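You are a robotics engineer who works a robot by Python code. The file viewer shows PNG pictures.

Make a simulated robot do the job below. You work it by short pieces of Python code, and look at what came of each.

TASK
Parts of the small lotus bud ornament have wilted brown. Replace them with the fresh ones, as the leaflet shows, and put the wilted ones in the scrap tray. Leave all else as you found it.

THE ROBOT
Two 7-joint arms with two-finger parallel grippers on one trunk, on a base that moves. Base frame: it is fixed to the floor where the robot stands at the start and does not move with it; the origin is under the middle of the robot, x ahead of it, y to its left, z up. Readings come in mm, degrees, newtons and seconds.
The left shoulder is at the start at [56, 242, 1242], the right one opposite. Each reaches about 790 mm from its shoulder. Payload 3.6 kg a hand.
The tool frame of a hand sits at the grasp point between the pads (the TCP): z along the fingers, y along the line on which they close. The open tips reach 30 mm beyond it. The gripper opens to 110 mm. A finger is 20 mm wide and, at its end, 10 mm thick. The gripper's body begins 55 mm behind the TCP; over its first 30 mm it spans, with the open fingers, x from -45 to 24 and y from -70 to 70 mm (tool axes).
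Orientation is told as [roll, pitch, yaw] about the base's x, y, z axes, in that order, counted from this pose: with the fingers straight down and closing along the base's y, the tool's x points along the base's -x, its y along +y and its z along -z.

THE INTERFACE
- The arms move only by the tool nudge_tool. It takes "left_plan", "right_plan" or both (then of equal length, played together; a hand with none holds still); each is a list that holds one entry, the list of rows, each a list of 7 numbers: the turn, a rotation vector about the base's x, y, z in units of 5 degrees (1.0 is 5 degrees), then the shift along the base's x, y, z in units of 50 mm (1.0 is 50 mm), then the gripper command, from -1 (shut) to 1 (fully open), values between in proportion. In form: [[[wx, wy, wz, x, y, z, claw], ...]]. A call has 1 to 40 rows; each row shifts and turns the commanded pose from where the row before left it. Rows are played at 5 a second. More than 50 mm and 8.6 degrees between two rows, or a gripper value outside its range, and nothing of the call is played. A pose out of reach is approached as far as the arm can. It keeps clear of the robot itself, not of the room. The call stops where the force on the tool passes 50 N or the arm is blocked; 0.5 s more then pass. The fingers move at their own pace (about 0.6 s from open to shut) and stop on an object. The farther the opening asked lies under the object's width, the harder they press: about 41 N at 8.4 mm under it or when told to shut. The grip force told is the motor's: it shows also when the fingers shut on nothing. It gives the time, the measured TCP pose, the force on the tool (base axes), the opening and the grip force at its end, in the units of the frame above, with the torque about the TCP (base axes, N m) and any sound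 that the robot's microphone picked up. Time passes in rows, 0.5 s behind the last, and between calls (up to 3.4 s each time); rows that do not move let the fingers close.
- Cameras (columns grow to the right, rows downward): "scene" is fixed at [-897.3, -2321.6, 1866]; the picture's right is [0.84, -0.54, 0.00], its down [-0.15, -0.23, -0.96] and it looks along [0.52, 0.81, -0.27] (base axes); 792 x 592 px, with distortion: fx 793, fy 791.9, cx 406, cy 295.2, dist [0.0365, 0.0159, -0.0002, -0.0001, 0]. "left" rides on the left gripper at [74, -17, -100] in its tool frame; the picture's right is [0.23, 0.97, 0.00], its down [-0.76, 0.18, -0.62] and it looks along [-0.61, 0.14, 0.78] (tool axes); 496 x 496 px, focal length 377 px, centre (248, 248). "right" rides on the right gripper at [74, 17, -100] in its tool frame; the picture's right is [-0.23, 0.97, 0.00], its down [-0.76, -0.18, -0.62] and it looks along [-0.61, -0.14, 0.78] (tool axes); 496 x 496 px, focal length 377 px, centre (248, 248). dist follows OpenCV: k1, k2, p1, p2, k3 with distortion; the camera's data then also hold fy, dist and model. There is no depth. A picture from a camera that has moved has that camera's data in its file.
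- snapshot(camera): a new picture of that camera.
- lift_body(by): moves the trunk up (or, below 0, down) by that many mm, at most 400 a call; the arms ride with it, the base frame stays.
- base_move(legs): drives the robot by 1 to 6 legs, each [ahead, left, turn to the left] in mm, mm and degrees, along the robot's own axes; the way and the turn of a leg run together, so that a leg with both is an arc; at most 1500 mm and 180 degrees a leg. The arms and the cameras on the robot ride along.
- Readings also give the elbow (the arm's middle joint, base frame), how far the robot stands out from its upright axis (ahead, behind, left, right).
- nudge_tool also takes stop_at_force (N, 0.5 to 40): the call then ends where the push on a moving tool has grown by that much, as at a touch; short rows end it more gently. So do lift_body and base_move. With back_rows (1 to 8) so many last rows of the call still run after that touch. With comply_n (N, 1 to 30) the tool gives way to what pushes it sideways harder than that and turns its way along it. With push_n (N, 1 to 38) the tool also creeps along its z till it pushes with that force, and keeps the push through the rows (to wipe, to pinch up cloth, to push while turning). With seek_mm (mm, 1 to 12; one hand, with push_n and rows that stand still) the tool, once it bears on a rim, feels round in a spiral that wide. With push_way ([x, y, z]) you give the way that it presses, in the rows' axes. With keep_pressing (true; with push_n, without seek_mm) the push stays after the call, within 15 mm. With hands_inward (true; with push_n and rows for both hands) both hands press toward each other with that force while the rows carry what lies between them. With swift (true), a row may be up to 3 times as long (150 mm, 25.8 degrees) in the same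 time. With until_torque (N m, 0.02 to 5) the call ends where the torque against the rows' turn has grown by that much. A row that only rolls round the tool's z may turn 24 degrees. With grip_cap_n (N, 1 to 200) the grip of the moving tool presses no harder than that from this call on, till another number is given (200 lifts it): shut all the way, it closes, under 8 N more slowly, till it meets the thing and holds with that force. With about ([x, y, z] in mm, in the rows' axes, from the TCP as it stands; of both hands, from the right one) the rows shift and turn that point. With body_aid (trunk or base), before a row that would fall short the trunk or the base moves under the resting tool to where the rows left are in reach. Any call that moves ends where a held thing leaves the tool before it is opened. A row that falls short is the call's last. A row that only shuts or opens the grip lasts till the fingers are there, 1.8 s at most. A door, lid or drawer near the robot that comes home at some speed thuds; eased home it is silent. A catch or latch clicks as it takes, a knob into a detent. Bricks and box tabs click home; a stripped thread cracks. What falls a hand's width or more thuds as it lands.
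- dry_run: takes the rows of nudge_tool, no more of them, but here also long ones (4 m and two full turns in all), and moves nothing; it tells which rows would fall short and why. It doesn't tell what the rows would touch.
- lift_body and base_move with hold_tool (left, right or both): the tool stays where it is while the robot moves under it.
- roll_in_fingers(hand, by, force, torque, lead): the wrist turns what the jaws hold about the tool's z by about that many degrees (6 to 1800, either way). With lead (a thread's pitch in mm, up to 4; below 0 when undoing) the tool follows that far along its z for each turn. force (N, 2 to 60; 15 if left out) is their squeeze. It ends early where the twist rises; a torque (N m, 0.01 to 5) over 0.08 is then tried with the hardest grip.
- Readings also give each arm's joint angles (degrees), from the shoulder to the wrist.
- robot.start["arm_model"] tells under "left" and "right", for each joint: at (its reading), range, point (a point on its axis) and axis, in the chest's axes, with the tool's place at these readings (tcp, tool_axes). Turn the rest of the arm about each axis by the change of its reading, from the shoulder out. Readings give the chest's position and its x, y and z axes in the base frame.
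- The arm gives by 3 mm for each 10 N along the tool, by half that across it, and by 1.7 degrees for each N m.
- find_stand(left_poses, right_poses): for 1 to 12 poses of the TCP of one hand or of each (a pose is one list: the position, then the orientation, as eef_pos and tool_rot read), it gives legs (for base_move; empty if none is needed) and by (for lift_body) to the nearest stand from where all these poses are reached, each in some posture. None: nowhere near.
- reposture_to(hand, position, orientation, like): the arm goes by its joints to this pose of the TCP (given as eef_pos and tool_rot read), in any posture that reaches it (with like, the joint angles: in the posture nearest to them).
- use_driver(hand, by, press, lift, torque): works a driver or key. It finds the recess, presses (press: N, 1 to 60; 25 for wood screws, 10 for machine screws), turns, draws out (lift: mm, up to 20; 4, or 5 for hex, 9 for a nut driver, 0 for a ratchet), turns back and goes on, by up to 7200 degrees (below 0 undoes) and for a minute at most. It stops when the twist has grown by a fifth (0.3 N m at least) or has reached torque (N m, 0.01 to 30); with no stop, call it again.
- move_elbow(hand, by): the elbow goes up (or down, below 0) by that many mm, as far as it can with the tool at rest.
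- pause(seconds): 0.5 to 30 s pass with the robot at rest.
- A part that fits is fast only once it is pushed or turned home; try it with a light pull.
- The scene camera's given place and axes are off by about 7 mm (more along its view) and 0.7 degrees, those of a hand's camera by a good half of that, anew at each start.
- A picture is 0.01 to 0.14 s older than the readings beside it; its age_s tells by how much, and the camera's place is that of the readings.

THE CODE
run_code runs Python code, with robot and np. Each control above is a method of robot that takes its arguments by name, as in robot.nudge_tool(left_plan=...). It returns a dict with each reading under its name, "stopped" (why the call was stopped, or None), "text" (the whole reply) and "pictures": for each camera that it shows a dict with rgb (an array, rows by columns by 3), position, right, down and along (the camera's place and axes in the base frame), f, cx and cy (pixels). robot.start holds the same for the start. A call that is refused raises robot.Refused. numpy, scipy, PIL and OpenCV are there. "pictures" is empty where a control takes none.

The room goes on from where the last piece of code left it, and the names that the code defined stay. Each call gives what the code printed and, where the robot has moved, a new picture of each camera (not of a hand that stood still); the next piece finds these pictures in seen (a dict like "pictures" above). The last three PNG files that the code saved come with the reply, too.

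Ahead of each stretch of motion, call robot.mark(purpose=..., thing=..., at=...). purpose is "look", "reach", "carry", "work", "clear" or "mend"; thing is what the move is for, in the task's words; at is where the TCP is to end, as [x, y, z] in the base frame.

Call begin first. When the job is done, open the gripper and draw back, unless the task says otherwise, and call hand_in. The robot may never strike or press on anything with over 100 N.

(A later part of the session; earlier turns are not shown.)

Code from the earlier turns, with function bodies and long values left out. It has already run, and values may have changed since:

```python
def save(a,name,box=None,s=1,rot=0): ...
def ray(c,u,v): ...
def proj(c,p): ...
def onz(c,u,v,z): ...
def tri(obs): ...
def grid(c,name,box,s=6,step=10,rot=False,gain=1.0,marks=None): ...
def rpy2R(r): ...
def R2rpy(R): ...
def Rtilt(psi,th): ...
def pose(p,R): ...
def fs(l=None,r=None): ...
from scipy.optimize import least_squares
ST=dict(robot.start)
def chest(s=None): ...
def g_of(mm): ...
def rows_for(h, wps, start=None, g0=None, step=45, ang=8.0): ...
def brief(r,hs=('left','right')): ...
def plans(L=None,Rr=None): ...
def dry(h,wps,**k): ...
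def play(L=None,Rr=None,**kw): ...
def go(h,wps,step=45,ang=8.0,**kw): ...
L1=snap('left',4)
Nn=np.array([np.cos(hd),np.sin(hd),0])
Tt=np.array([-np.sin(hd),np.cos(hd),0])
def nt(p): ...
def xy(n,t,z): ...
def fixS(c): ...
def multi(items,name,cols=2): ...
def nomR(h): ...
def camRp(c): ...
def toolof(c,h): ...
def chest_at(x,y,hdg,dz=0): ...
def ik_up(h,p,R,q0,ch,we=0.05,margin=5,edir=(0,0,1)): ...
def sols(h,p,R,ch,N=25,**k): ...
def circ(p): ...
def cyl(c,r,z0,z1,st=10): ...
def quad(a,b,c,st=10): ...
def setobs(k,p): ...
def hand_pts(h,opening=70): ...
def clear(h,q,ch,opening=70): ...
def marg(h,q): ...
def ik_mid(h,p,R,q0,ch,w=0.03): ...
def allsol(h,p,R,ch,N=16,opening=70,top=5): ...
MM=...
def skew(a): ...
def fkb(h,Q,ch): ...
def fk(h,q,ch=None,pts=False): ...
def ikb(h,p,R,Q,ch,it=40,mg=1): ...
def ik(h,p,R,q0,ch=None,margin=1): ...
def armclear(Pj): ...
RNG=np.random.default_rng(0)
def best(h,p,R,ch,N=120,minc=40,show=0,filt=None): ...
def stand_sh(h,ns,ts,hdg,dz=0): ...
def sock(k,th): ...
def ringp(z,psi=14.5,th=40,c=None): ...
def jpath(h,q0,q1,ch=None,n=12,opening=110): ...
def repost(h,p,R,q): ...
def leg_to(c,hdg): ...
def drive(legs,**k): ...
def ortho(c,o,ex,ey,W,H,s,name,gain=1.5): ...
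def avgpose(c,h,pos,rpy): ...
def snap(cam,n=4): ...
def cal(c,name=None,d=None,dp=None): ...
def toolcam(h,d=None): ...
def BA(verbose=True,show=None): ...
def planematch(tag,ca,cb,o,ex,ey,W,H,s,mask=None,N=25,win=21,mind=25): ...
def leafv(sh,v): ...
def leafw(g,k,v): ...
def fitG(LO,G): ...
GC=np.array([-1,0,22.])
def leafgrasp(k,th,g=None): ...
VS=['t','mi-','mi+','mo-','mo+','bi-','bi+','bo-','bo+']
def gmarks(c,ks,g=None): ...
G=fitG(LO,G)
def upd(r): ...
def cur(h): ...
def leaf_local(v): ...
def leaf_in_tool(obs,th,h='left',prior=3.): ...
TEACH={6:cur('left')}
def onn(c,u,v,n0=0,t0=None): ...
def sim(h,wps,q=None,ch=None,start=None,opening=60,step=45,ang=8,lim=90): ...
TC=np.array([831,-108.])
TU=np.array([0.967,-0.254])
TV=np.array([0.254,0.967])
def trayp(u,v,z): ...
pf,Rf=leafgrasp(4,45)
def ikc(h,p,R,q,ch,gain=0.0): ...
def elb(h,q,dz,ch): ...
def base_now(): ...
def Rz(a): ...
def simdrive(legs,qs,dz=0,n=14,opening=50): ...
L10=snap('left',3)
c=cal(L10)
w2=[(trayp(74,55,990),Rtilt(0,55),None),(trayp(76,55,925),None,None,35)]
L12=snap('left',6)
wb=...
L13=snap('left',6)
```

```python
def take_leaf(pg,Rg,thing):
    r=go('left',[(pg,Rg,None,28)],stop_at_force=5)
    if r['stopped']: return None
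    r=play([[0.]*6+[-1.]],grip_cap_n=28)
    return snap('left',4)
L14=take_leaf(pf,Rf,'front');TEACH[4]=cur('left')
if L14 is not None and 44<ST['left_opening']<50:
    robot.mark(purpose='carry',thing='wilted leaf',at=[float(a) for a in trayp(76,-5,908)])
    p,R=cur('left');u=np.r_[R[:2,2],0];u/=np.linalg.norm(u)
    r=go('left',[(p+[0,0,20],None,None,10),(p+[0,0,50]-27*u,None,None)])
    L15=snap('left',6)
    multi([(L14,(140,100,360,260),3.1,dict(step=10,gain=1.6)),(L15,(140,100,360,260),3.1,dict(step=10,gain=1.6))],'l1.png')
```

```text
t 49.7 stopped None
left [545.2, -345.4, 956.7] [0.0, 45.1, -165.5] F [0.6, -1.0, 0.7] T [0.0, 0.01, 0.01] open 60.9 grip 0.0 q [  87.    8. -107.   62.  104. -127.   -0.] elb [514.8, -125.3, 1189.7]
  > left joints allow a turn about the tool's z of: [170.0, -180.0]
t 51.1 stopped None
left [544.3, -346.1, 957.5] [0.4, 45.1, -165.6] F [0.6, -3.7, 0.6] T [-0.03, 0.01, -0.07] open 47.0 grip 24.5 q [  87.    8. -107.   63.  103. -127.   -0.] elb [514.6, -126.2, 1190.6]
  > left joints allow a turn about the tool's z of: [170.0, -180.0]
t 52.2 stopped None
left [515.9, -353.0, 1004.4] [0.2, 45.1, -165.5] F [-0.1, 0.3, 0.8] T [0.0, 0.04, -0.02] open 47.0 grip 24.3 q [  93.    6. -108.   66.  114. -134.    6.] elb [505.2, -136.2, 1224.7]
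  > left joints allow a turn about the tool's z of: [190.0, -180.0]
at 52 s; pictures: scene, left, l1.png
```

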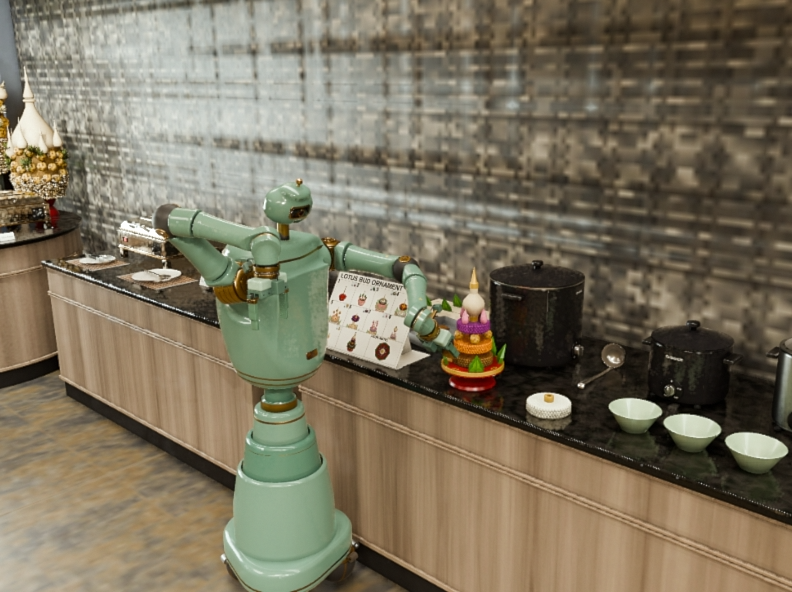

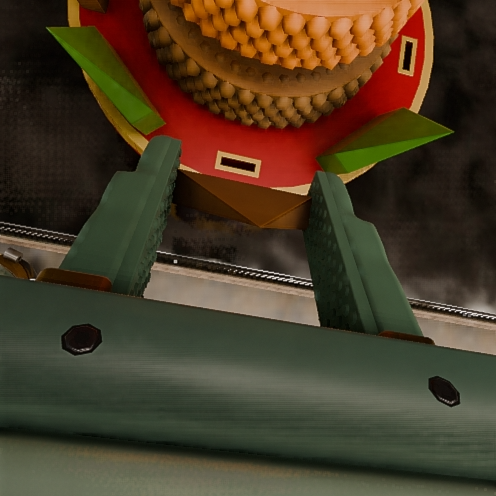

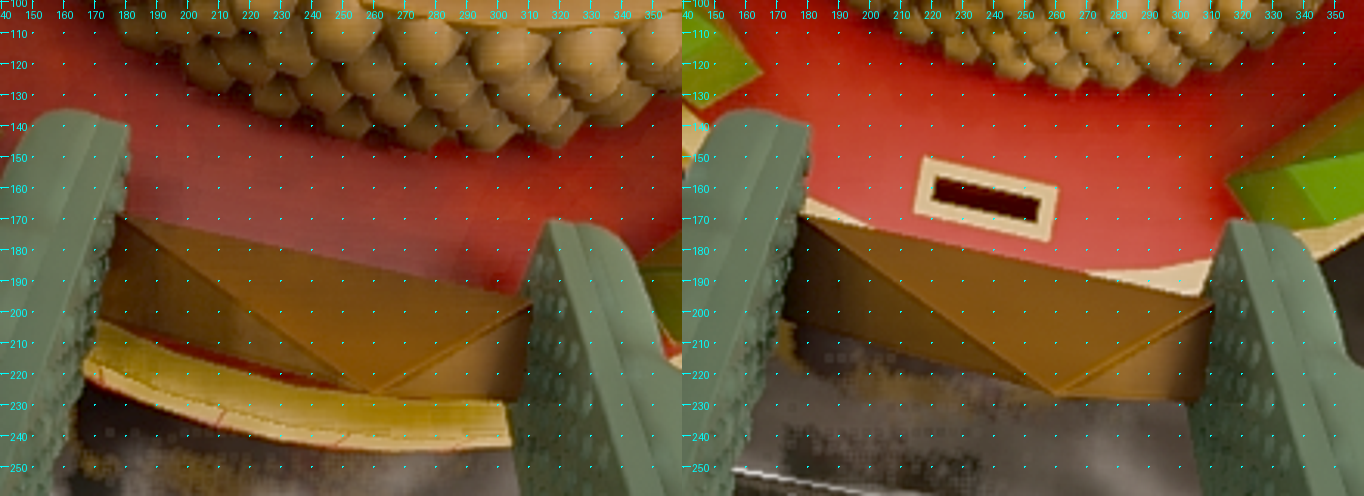

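```python
wt=[(xy(400,-410,1060),Rtilt(8,46),None),(xy(480,-335,1100),Rtilt(0,50),None),(xy(630,-330,1150),Rtilt(-10,55),None),(xy(830,-235,1120),Rtilt(-5,55),None),(trayp(72,-5,990),Rtilt(0,55),None),(trayp(76,-5,908),None,None,28)]
Rb=Rtilt(12.8,45);pB=xy(1081,47,889.5)-Rb@GC
q=sim('left',wt+[(trayp(70,0,965),None,None),(pB-60*Rb[:,2]+[0,0,10],Rb,None),(pB,None,None)])
```

```text
[ 400. -410. 1060.] 3 r q [ 106.   17. -112.   97.  127. -138.   20.] err 0.0 dq 12 E [ 506. -251. 1289.] {'stack': (48, 'hand')}
[ 480. -335. 1100.] 3 r q [ 112.   42. -109.  124.  124. -139.   14.] err 0.0 dq 10 E [ 613. -168. 1307.] {'stack': (54, 'hand')}
[ 630. -330. 1150.] 4 r q [ 102.   71.  -86.  119.  108. -129.  -38.] err 0.0 dq 15 E [ 685.  -39. 1262.] {'stack': (58, 'hand'), 'leaflet': (66, 'hand')}
[ 830. -235. 1120.] 5 r q [ 95.  95. -84. 104.  89. -97. -83.] err 0.0 dq 9 E [ 688.   90. 1249.] {'leaflet': (61, 'hand'), 'pot': (80, 'hand')}
[ 899. -131.  990.] 5 r q [  86.  104. -102.   96.   71.  -61.  -92.] err 0.0 dq 7 E [ 674.  142. 1247.] {}
[ 903. -132.  908.] 3 r q [  82.   96. -114.   87.   60.  -45.  -84.] err 0.0 dq 5 E [ 686.  103. 1235.] {'leaflet': (85, 'upper'), 'counter': (36, 'hand')}
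[ 899. -126.  965.] 2 r q [  86.  103. -106.   94.   67.  -56.  -90.] err 0.0 dq 5 E [ 676.  138. 1245.] {'leaflet': (89, 'upper'), 'counter': (65, 'hand')}
[1024.   51.  958.] 5 r q [  85.  107. -119.   67.   64.  -27. -101.] err 0.0 dq 8 E [ 666.  162. 1245.] {'counter': (88, 'hand')}
[1066.   48.  906.] 2 r q [  45.   85. -113.   36.  154.   -8. -171.] err 0.0 dq 79 E [ 688.   66. 1195.] {'leaflet': (54, 'upper'), 'counter': (36, 'hand')}
at 52 s; pictures: none, as the robot has not moved
```

```python
r=go('left',wt[:4])
w=wt[4:]+[(None,None,g_of(61))];q=sim('left',w)
assert 80<ST['left_joint angles'][0]<106
r=go('left',w)
robot.mark(purpose='reach',thing='fresh leaf',at=[float(a) for a in pB])
w=[(trayp(70,5,965),None,None),(pB-60*Rb[:,2]+[0,0,12],Rb,None)]
q=sim('left',w);r=go('left',w)
L16=snap('left',6)
grid(L16,'l1.png',(0,0,496,260),2.7,step=20,gain=1.5)
```

```text
t 55.8 stopped None
left [861.4, 10.4, 1122.3] [0.2, 34.7, 175.0] F [0.5, -0.7, -0.7] T [-0.01, 0.01, 0.04] open 47.0 grip 24.6 q [ 96.  95. -84. 104.  90. -98. -83.] elb [635.5, 283.0, 1249.3]
  > left joints allow a turn about the tool's z of: [90.0, -250.0]
[ 899. -131.  990.] 5 r q [  87.  104. -103.   96.   71.  -61.  -92.] err 0.0 dq 7 E [ 674.  142. 1247.] {}
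[ 903. -132.  908.] 3 r q [  83.   96. -115.   87.   60.  -45.  -84.] err 0.0 dq 5 E [ 686.  102. 1236.] {'leaflet': (86, 'upper'), 'counter': (36, 'hand')}
[ 903. -132.  908.] 1 r q [  83.   96. -115.   87.   60.  -45.  -84.] err 0.0 dq 0 E [ 686.  102. 1236.] {'leaflet': (86, 'upper'), 'counter': (36, 'hand')}
t 58.2 stopped None
left [909.3, 129.5, 906.7] [-0.3, 35.4, 180.0] F [0.3, 0.8, 0.3] T [-0.02, -0.03, 0.01] open 60.8 grip 0.0 q [  79.   95. -112.   86.   60.  -44.  -84.] elb [627.9, 289.5, 1235.1]
  > left joints allow a turn about the tool's z of: [80.0, -260.0]
[ 900. -121.  965.] 2 r q [  83.  104. -104.   95.   67.  -55.  -90.] err 0.0 dq 5 E [ 676.  140. 1250.] {'counter': (64, 'hand')}
[1024.   51.  960.] 5 r q [  82.  107. -117.   68.   64.  -27. -100.] err 0.0 dq 8 E [ 667.  160. 1250.] {}
t 60.3 stopped None
left [964.0, 338.3, 962.6] [0.4, 44.6, -167.0] F [0.5, 0.3, 0.1] T [-0.02, 0.02, -0.05] open 60.8 grip 0.1 q [  87.  109. -118.   68.   66.  -30. -105.] elb [584.7, 350.3, 1241.4]
  > left joints allow a turn about the tool's z of: [260.0, -320.0]
at 60 s; pictures: scene, left, l1.png
```

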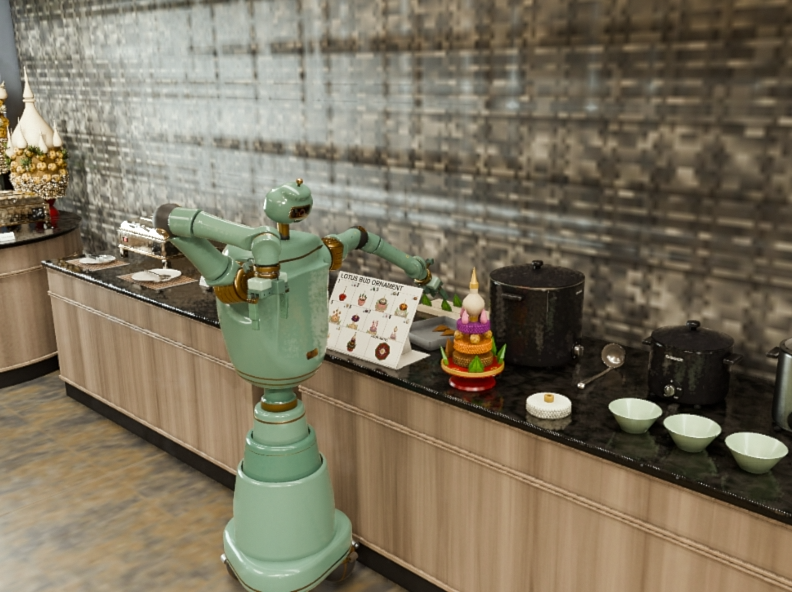

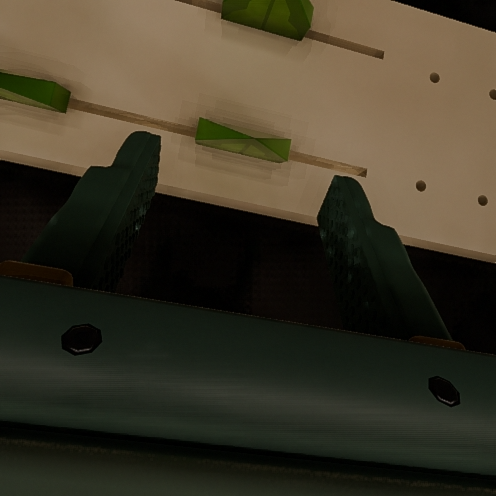

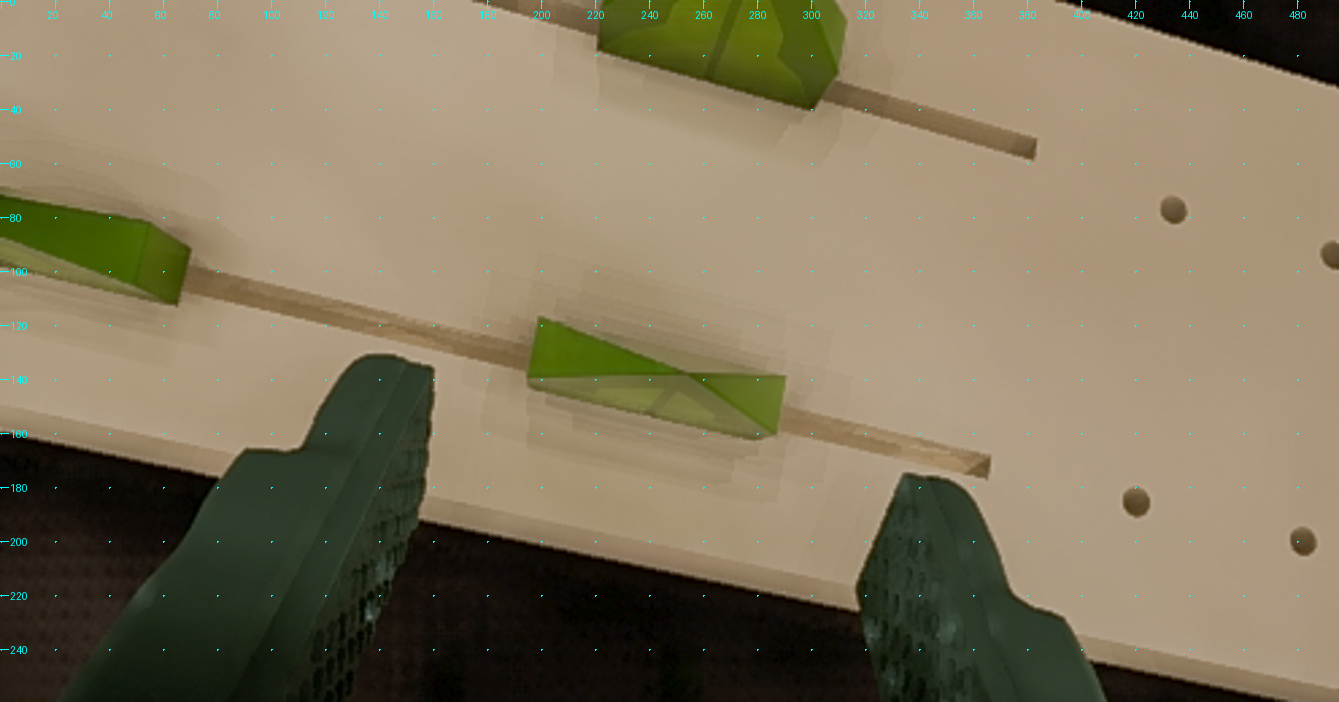

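```python
G[6]=G[10]=24.0
def fit_leaf(obs,x0,zprior=None):
    cs={id(c):cal(c) for c,*_ in obs}
    def f(x):
        R=Rz(x[3]);r=np.concatenate([(proj(cs[id(c)],x[:3]+R@leaf_local(v))-[a,b])*(1 if c is not L1 else 0.7) for c,v,a,b in obs])
        return r if zprior is None else np.r_[r,(x[2]-zprior)/0.5]
    s=least_squares(f,x0,loss='soft_l1');print(np.round(s.x,1),nt(s.x[:3]),np.round(s.fun,1));return s.x
oB=[(L16,'mi-',199,116.5),(L16,'mo-',194.7,139),(L16,'mi+',290.7,138.7),(L16,'mo+',286.7,160),(L16,'t',254,137.7),(L16,'bo+',279.5,162.3),(L16,'bo-',195,143)]
XB=fit_leaf(oB,np.r_[xy(1081,47,889),192.8])
XB=fit_leaf(oB+[(L1,'t',275.8,271),(L1,'bo+',261,248.3),(L1,'bo-',285.3,252)],XB)
XC=fit_leaf([(L16,'bo-',220.3,17.7),(L16,'bo+',300.5,40.5),(L16,'mo+',309.7,27.5),(L16,'mi+',313,6.5),(L1,'t',265.5,295),(L1,'bo-',275.5,275),(L1,'bo+',252.7,272)],np.r_[xy(1152,41,889),192.8],XB[2])
XA=fit_leaf([(L16,'mi+',54.7,81.5),(L16,'mo+',49,106),(L16,'bi+',70.3,91.3),(L16,'bo+',65,112.5),(L1,'t',338.7,281.5),(L1,'bo+',319.7,258)],np.r_[xy(1088,163,889),192.8],XB[2])
c=cal(L16);print([nt(onz(c,u,v,XB[2]-20.2)) for u,v in[(366,172),(70,102),(383,55),(0,149),(490,257),(392,0)]])
def grasp_of(X,th):
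    R=Rtilt(X[3]-180,th);return X[:3]-R@GC+[0,0,-0.3],R
for th in(42,45,48,50):
    pB,Rb=grasp_of(XB,th);print(th);q=sim('left',[(pB-25*Rb[:,2],Rb,None,10),(pB,Rb,None,10),(pB-40*Nn,None,None,10)])
```

```text
[1020.1  349.   889.7  192.5] [1077.2   44.9  889.7] [-0.   0.  -0.1 -0.1 -0.1 -0.2  0.3  0.2 -0.  -0.7 -0.5  0.4  0.4  0.6]
[1019.6  349.   890.9  192.5] [1076.7   45.1  890.9] [-0.3 -0.2 -0.4 -0.1  0.2 -0.3  0.6  0.3  0.1 -0.7 -0.3  0.5  0.1  0.6 -0.5 -0.3 -0.4 -1.2 -0.1 -1. ]
[1093.4  365.2  890.9  191.7] [1152.1   39.6  890.9] [-0.1 -0.  -0.5  0.8  0.1 -1.   0.4  0.  -0.1 -0.4 -0.2 -0.6 -0.2 -1.2  0.1]
[994.8 462.8 890.9 192.3] [1085.3  161.2  890.9] [ 0.2 -0.5 -0.  -1.4 -0.2  0.9  0.   0.6 -0.1 -0.6 -0.  -1.2  0.1]
[array([1077. ,  -31.4,  870.7]), array([1089.2,  135.7,  870.7]), array([1151.8,  -36.9,  870.7]), array([1058.8,  164.8,  870.7]), array([1036.3, -115.8,  870.7]), array([1189.1,  -40.3,  870.7])]
42
[1043.   47.  923.] 5 r q [  95.   99. -140.   56.   52.  -16.  -87.] err 0.0 dq 7 E [ 679.  123. 1223.] {'leaflet': (76, 'upper'), 'counter': (54, 'hand')}
[1061.   46.  906.] 3 r q [  69.   86. -139.   42.   41.   -1.  -59.] err 0.0 dq 13 E [ 689.   67. 1207.] {'leaflet': (64, 'upper'), 'counter': (37, 'hand')}
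[1021.   46.  906.] 4 r q [  74.   98. -129.   62.   28.  -17.  -54.] err 0.0 dq 6 E [ 682.  117. 1235.] {'leaflet': (71, 'upper'), 'counter': (37, 'hand')}
45
[1044.   47.  924.] 5 r q [  86.   97. -135.   53.   74.  -15. -106.] err 0.0 dq 4 E [ 682.  114. 1228.] {'leaflet': (79, 'upper'), 'counter': (55, 'hand')}
[1062.   46.  907.] 3 r q [  58.   86. -126.   39.  149.   -6. -167.] err 0.0 dq 38 E [ 689.   67. 1204.] {'leaflet': (61, 'upper'), 'counter': (37, 'hand')}
[1022.   46.  907.] 4 r q [  94.  100. -139.   61.   53.  -19.  -86.] err 0.0 dq 50 E [ 677.  131. 1224.] {'leaflet': (71, 'upper'), 'counter': (37, 'hand')}
48
[1046.   47.  926.] 5 r q [  87.   96. -135.   50.   97.  -17. -127.] err 0.0 dq 11 E [ 684.  108. 1227.] {'leaflet': (79, 'upper'), 'counter': (56, 'hand')}
[1063.   46.  908.] 3 r q [  76.   83. -146.   36.  163.  -12. -171.] err 24.2 dq 33 E [ 690.   52. 1205.] {'leaflet': (62, 'upper'), 'counter': (40, 'hand')}
[1023.   46.  908.] 4 r q [  85.   99. -134.   58.   71.  -17. -101.] err 0.0 dq 39 E [ 680.  121. 1230.] {'leaflet': (69, 'upper'), 'counter': (37, 'hand')}
50
[1047.   47.  927.] 5 r q [  89.   95. -137.   48.  109.  -19. -138.] err 0.0 dq 14 E [ 684.  104. 1225.] {'leaflet': (77, 'upper'), 'counter': (56, 'hand')}
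[1063.   46.  908.] 3 r q [  37.   84.  -99.   31.  154.  -19. -171.] err 0.0 dq 44 E [ 687.   65. 1191.] {'leaflet': (51, 'upper'), 'counter': (37, 'hand')}
[1023.   46.  908.] 4 r q [  40.   95.  -99.   57.   89.  -10. -112.] err 0.0 dq 18 E [ 687.   97. 1243.] {'leaflet': (65, 'upper'), 'counter': (37, 'hand')}
at 60 s; pictures: none, as the robot has not moved
```

```python
def bestc(h,p,R,ch,N=250):
    rg=MM[h]['rg'];Q,e,Pj=ikb(h,np.array(p,float),R,RNG.uniform(rg[:,0],rg[:,1],(N,7)),ch,mg=4)
    ok=e<1
    if not ok.any(): return None
    Q,Pj=Q[ok],Pj[ok];c=armclear(Pj);i=c.argmax();return round(c[i]),np.round(Q[i,:4]).tolist()
for drag in(0,45,58):
  for ns in(382,392):
    o=[]
    for th in(30,38):
      for dz in(0,-25,-50):
        X=XC.copy();X[:3]-=drag*Nn;p,R=grasp_of(X,th);b=bestc('left',p,R,stand_sh('left',ns,32,-62,dz)[1],150);o.append((th,dz,b and b[0]))
    print(drag,ns,o)
```

```text
0 382 [(30, 0, None), (30, -25, None), (30, -50, None), (38, 0, None), (38, -25, None), (38, -50, None)]
0 392 [(30, 0, None), (30, -25, None), (30, -50, None), (38, 0, None), (38, -25, None), (38, -50, None)]
45 382 [(30, 0, 24), (30, -25, 27), (30, -50, 21), (38, 0, 16), (38, -25, 27), (38, -50, 24)]
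45 392 [(30, 0, 42), (30, -25, 40), (30, -50, 35), (38, 0, 43), (38, -25, 42), (38, -50, 37)]
58 382 [(30, 0, 44), (30, -25, 40), (30, -50, 39), (38, 0, 47), (38, -25, 42), (38, -50, 42)]
58 392 [(30, 0, 56), (30, -25, 51), (30, -50, 44), (38, 0, 60), (38, -25, 56), (38, -50, 48)]
at 60 s; pictures: none, as the robot has not moved
```

```python
pB,Rb=grasp_of(XB,41)
w=[(pB-22*Rb[:,2],Rb,None,20),(pB,Rb,None,11)]
q=sim('left',w);dry('left',w)
```

```text
[1044.   47.  920.] 3 r q [  98.   99. -145.   55.   47.  -16.  -81.] err 0.0 dq 13 E [ 680.  121. 1220.] {'leaflet': (73, 'upper'), 'counter': (51, 'hand')}
[1061.   46.  906.] 2 r q [  63.   87. -132.   43.   17.   -3.  -36.] err 0.0 dq 25 E [ 689.   70. 1207.] {'leaflet': (64, 'upper'), 'counter': (37, 'hand')}
5 rows: every row is in reach
at 60 s; pictures: scene
```

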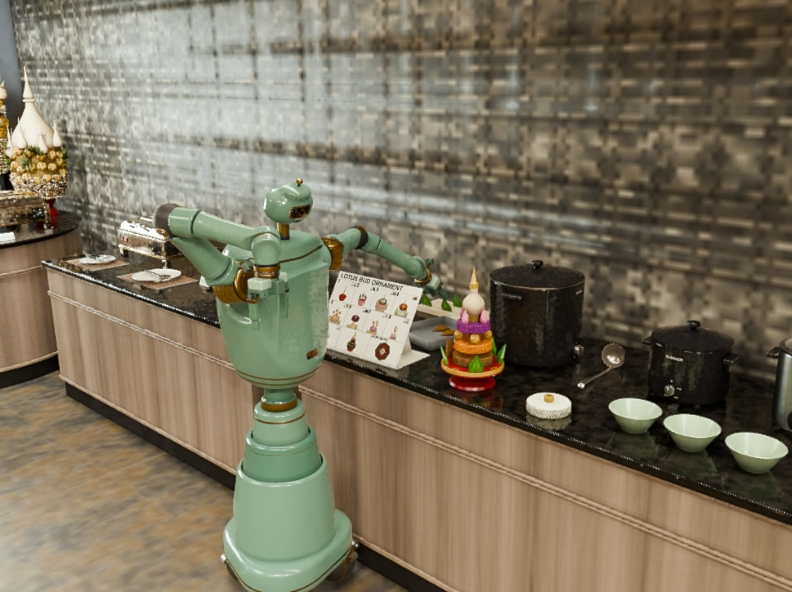

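```python
robot.mark(purpose='reach',thing='fresh leaf',at=[float(a) for a in pB])
r=go('left',w,stop_at_force=5)
L17=snap('left',6);print(cur('left')[0]-pB,clear('left',ST['left_joint angles'],chest()))
def lmarks(c,X): cc=cal(c);return np.array([proj(cc,X[:3]+Rz(X[3])@leaf_local(v)) for v in VS])
grid(L17,'l1.png',(130,110,380,260),5,step=10,gain=1.9,marks=lmarks(L17,XB))
```

```text
t 63.7 stopped None
left [1004.2, 348.3, 905.1] [-0.4, 48.9, -167.7] F [-0.1, -0.1, -0.3] T [-0.02, 0.02, -0.01] open 60.8 grip 0.0 q [  57.   86. -126.   42.   14.   -3.  -32.] elb [642.2, 262.4, 1203.8]
  > left joints allow a turn about the tool's z of: [220.0, -270.0]
[ 0.2  2.7 -0.6] {'stack': (452.9046635018665, 'upper'), 'leaflet': (62.856863157720475, 'upper'), 'pot': (336.6754326482479, 'hand'), 'counter': (37.22550374040675, 'hand')}
at 64 s; pictures: scene, left, l1.png
```

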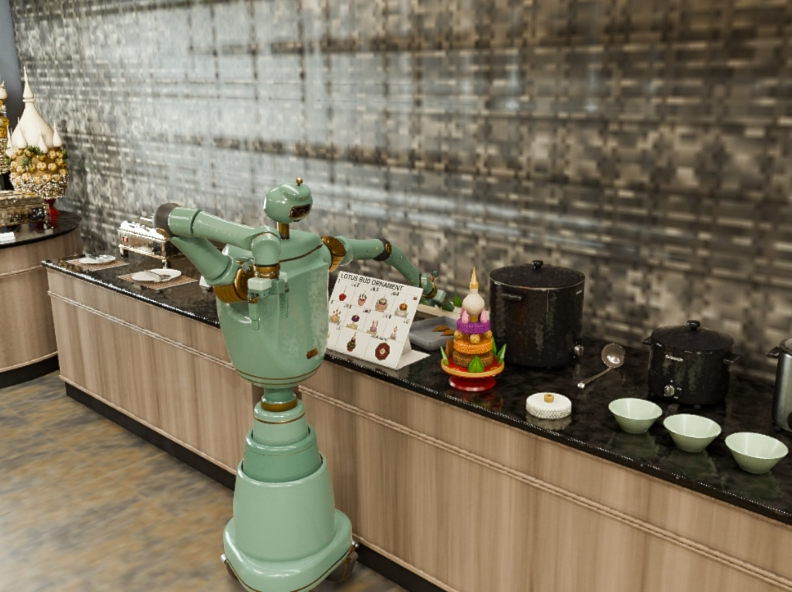

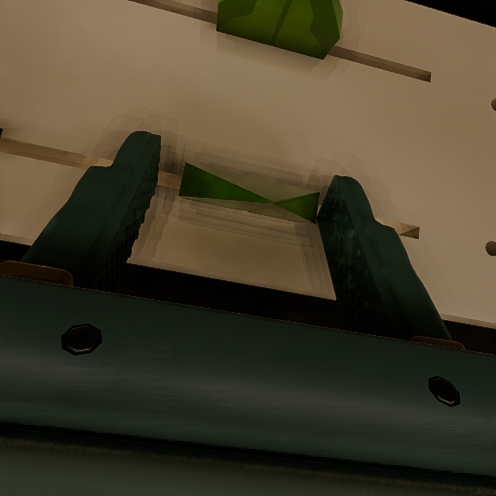

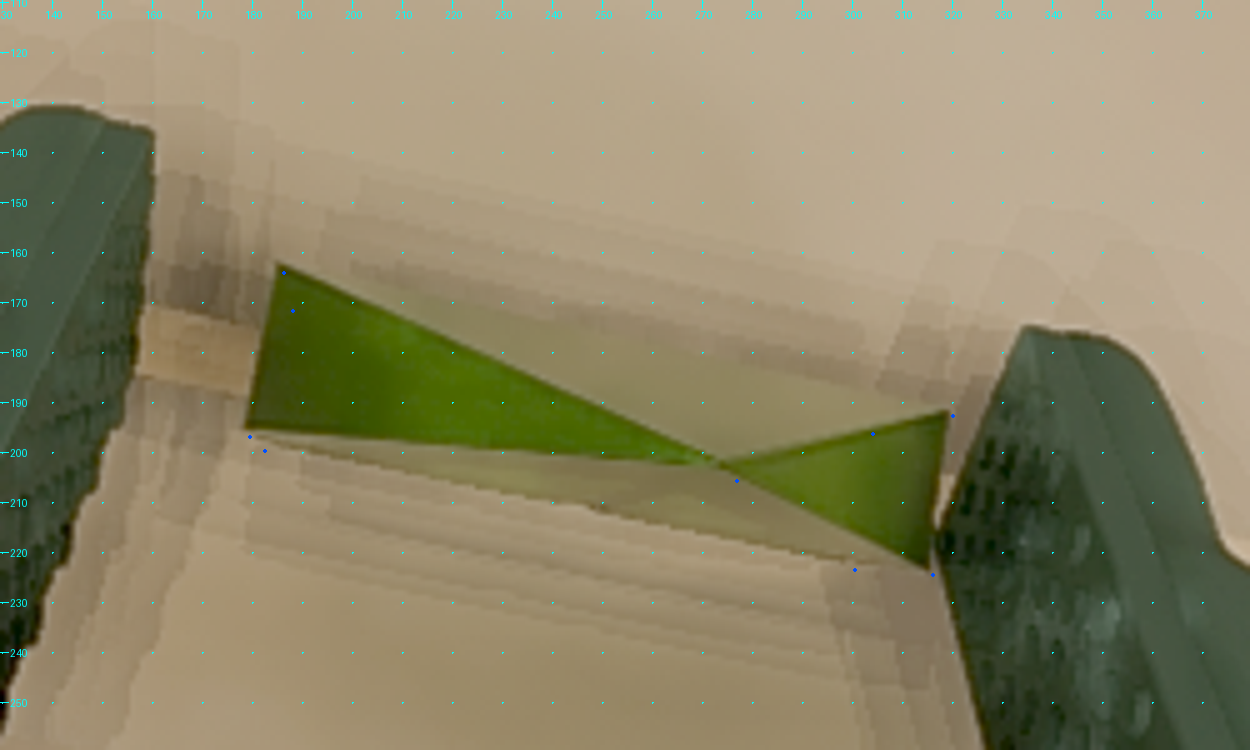

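```python
lp,lR=leaf_in_tool([('mi-',184.7,161.7),('mo-',178.3,195.3),('mi+',319.3,191.3),('mo+',315.3,223.7),('t',273.5,202.3)],41)
p,R=cur('left')
r=play(rows_for('left',[(p+R@[0,1.5,0],None,None)])+[[0.]*6+[-1.]],grip_cap_n=35)
L18=snap('left',4)
ub=np.r_[Rb[:2,2],0];ub/=np.linalg.norm(ub)
robot.mark(purpose='work',thing='block with the fresh leaves, drawn into reach',at=[float(a) for a in p-48*ub])
r=go('left',[(cur('left')[0]-24*ub,None,None,8)],stop_at_force=6)
L19=snap('left',4)
multi([(L18,(0,0,496,320),1.4,dict(step=40,gain=1.8)),(L19,(0,0,496,320),1.4,dict(step=40,gain=1.8))],'l1.png')
```

```text
leaf in tool [0.15, 2.49, 20.59, 0.54, -0.15, -0.49] res [0.2, 0.4, -0.3, -0.3, 0.2, 0.2, -0.1, -0.3, 0.0, 0.0]
t 64.8 stopped None
left [1005.1, 347.8, 904.0] [-0.7, 49.1, -167.8] F [0.6, -0.4, 0.0] T [0.0, -0.01, 0.02] open 46.7 grip 31.9 q [  56.   85. -127.   41.   14.   -2.  -32.] elb [639.0, 257.2, 1204.2]
  > left joints allow a turn about the tool's z of: [220.0, -270.0]
t 66.1 stopped None
left [982.3, 342.8, 904.7] [-0.5, 49.3, -167.8] F [2.7, 0.9, 1.0] T [0.05, -0.13, 0.02] open 46.7 grip 32.2 q [  66.   92. -127.   55.   19.  -12.  -41.] elb [633.2, 286.7, 1226.9]
  > left joints allow a turn about the tool's z of: [140.0, -220.0]
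at 66 s; pictures: scene, left, l1.png
```

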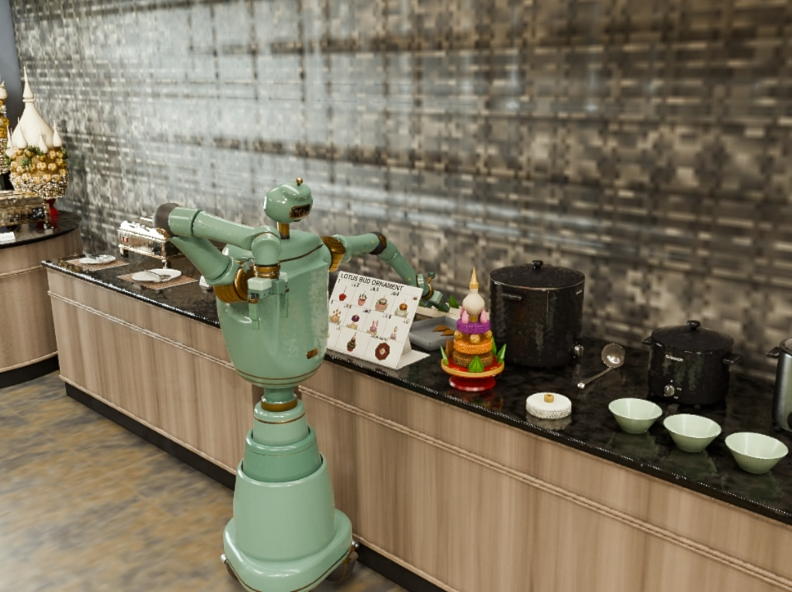

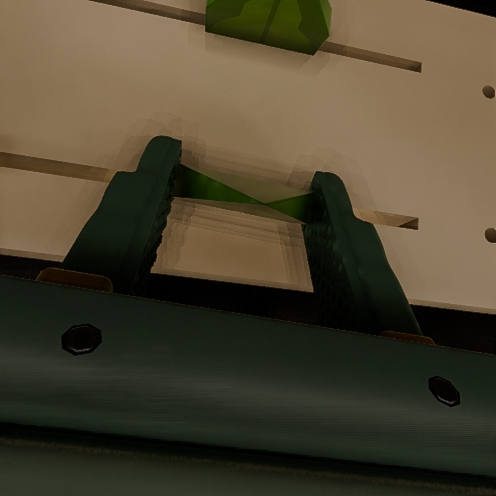

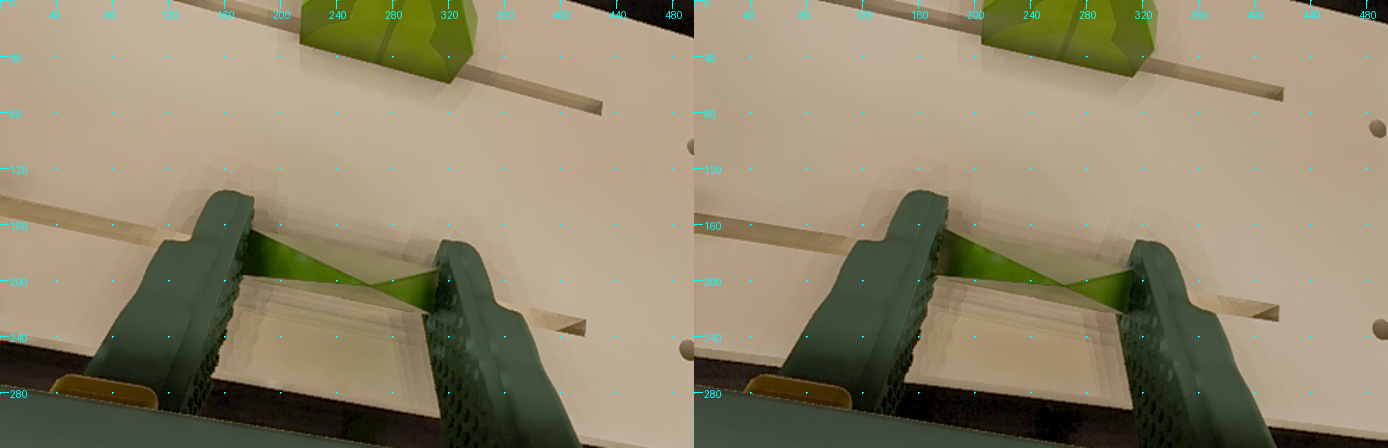

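```python
p,R=cur('left')
r=go('left',[(p-30*ub,Rz(3)@R,None,10)],stop_at_force=6)
L20=snap('left',4)
p,R=cur('left')
robot.mark(purpose='carry',thing='fresh leaf',at=[float(a) for a in pf])
r=go('left',[(p+0.7*ub+[0,0,20],None,None,10),(p+[0,0,55]-10*ub,None,None)])
L21=snap('left',8)
grid(L21,'l1.png',(0,0,496,280),2.7,step=20,gain=1.7)
grid(L21,'l2.png',(160,140,340,240),7,step=10,gain=2.2)
```

```text
t 67.7 stopped None
left [953.4, 335.4, 904.9] [-0.4, 49.2, -164.8] F [1.6, 0.8, 0.0] T [0.06, -0.1, 0.0] open 46.7 grip 31.7 q [  65.   98. -122.   67.   25.  -24.  -44.] elb [620.7, 303.4, 1245.3]
  > left joints allow a turn about the tool's z of: [140.0, -310.0]
t 69.0 stopped None
left [942.0, 332.2, 961.6] [-0.4, 49.0, -164.9] F [-1.2, 0.3, 0.1] T [0.03, 0.03, -0.04] open 46.7 grip 31.8 q [  63.  108. -108.   78.   39.  -30.  -63.] elb [597.9, 340.7, 1281.4]
  > left joints allow a turn about the tool's z of: [250.0, -310.0]
at 69 s; pictures: scene, left, l1.png, l2.png
```

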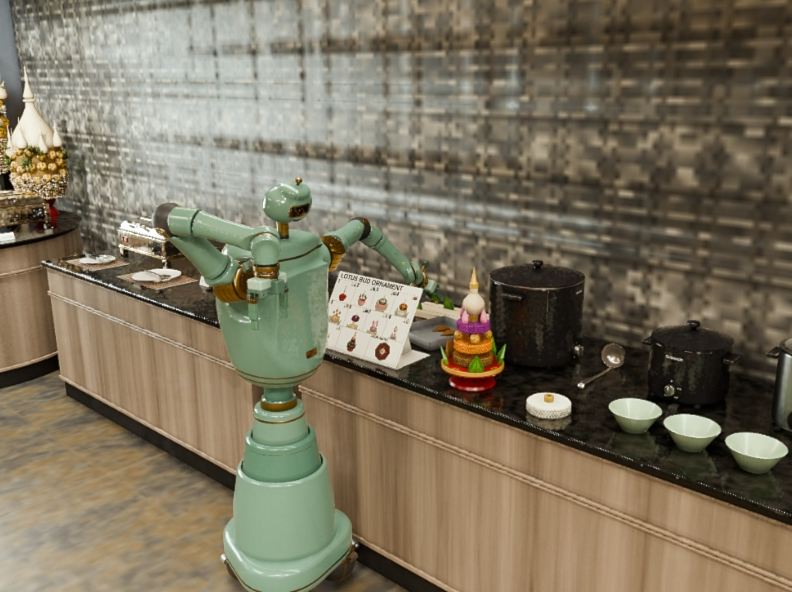

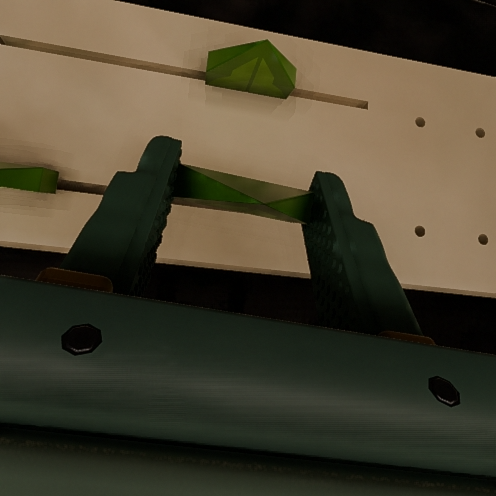

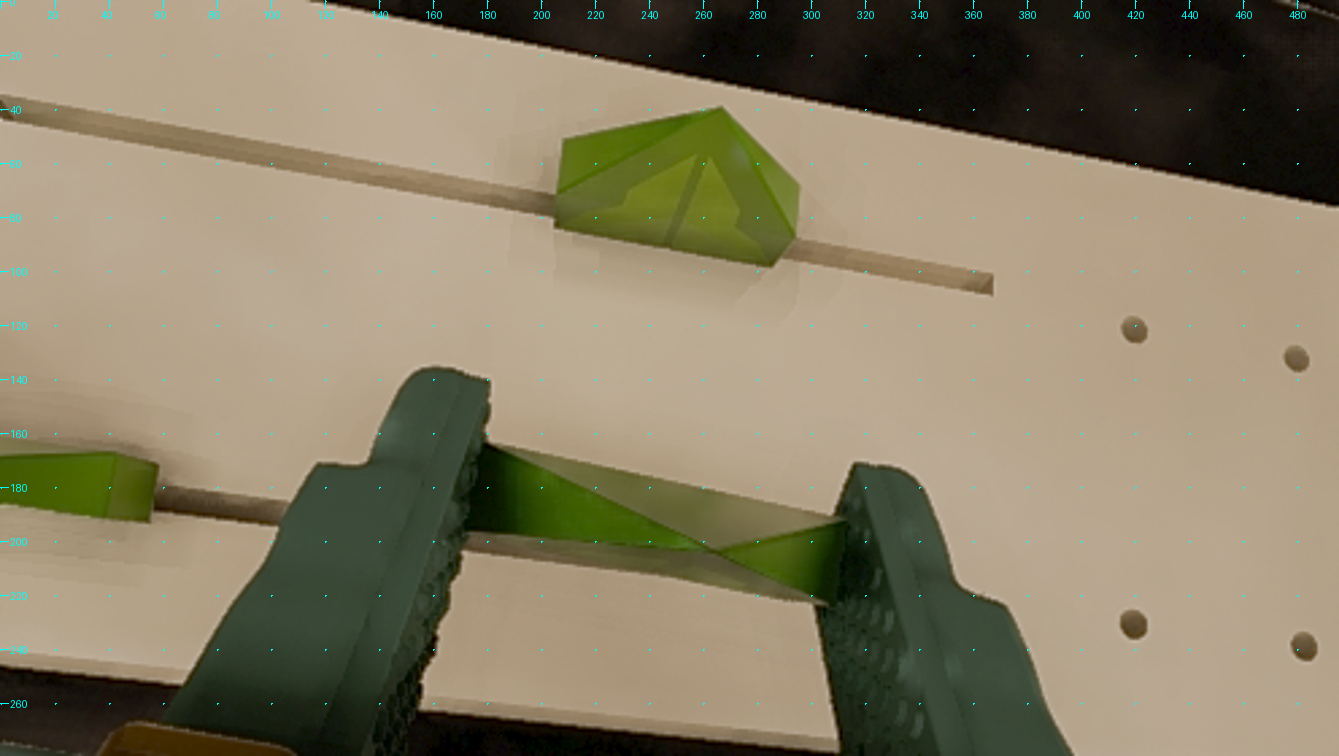

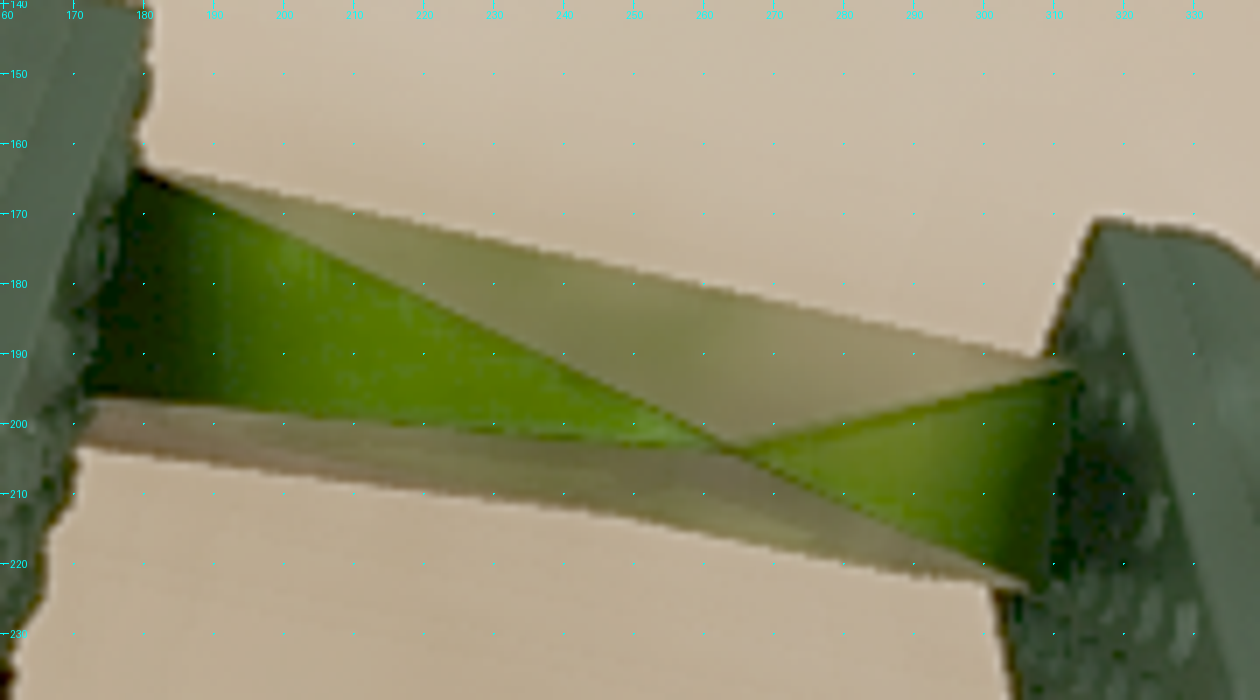

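```python
lpB,lRB=leaf_in_tool([('mi-',178.5,162.8),('mo-',172,196),('mi+',313.5,192.5),('mo+',308.5,224),('t',264,203.7)],41)
XC2=fit_leaf([(L21,'bo-',204.7,83.7),(L21,'bo+',285.5,98.5),(L21,'mo+',294,87),(L21,'mi+',295.7,68),(L21,'mi-',207.7,51),(L21,'t',267,38.5)],XC-np.r_[50*Nn,-6],XC[2])
XA2=fit_leaf([(L21,'mi+',42,166.5),(L21,'mo+',39,191),(L21,'bi+',58.5,171.3),(L21,'bo+',55,193)],XA-np.r_[66*Nn,-6],XC[2])
k=dict(step=10,gain=1.7)
multi([(L15,(30,10,180,150),4.5,k),(L15,(310,25,460,185),4.5,k),(L15,(205,135,275,190),9,k),(L13,(385,0,440,60),9,k)],'l1.png')
```

```text
leaf in tool [-0.78, 0.49, 20.78, 0.44, -0.13, -0.49] res [0.2, 0.2, -0.2, -0.2, -0.3, -0.1, 0.3, 0.1, 0.0, 0.0]
[1041.   360.4  890.8  199.3] [1100.5   49.9  890.8] [-0.5  0.8 -0.4  0.7  0.3  0.3  0.  -0.3  0.  -0.5  0.3 -0.7 -0.3]
[930.5 444.6 890.9 201.7] [1018.4  162.   890.9] [ 0.5 -0.3 -0.1 -0.3 -0.4  0.3  0.   0.4  0. ]
at 69 s; pictures: l1.png
```

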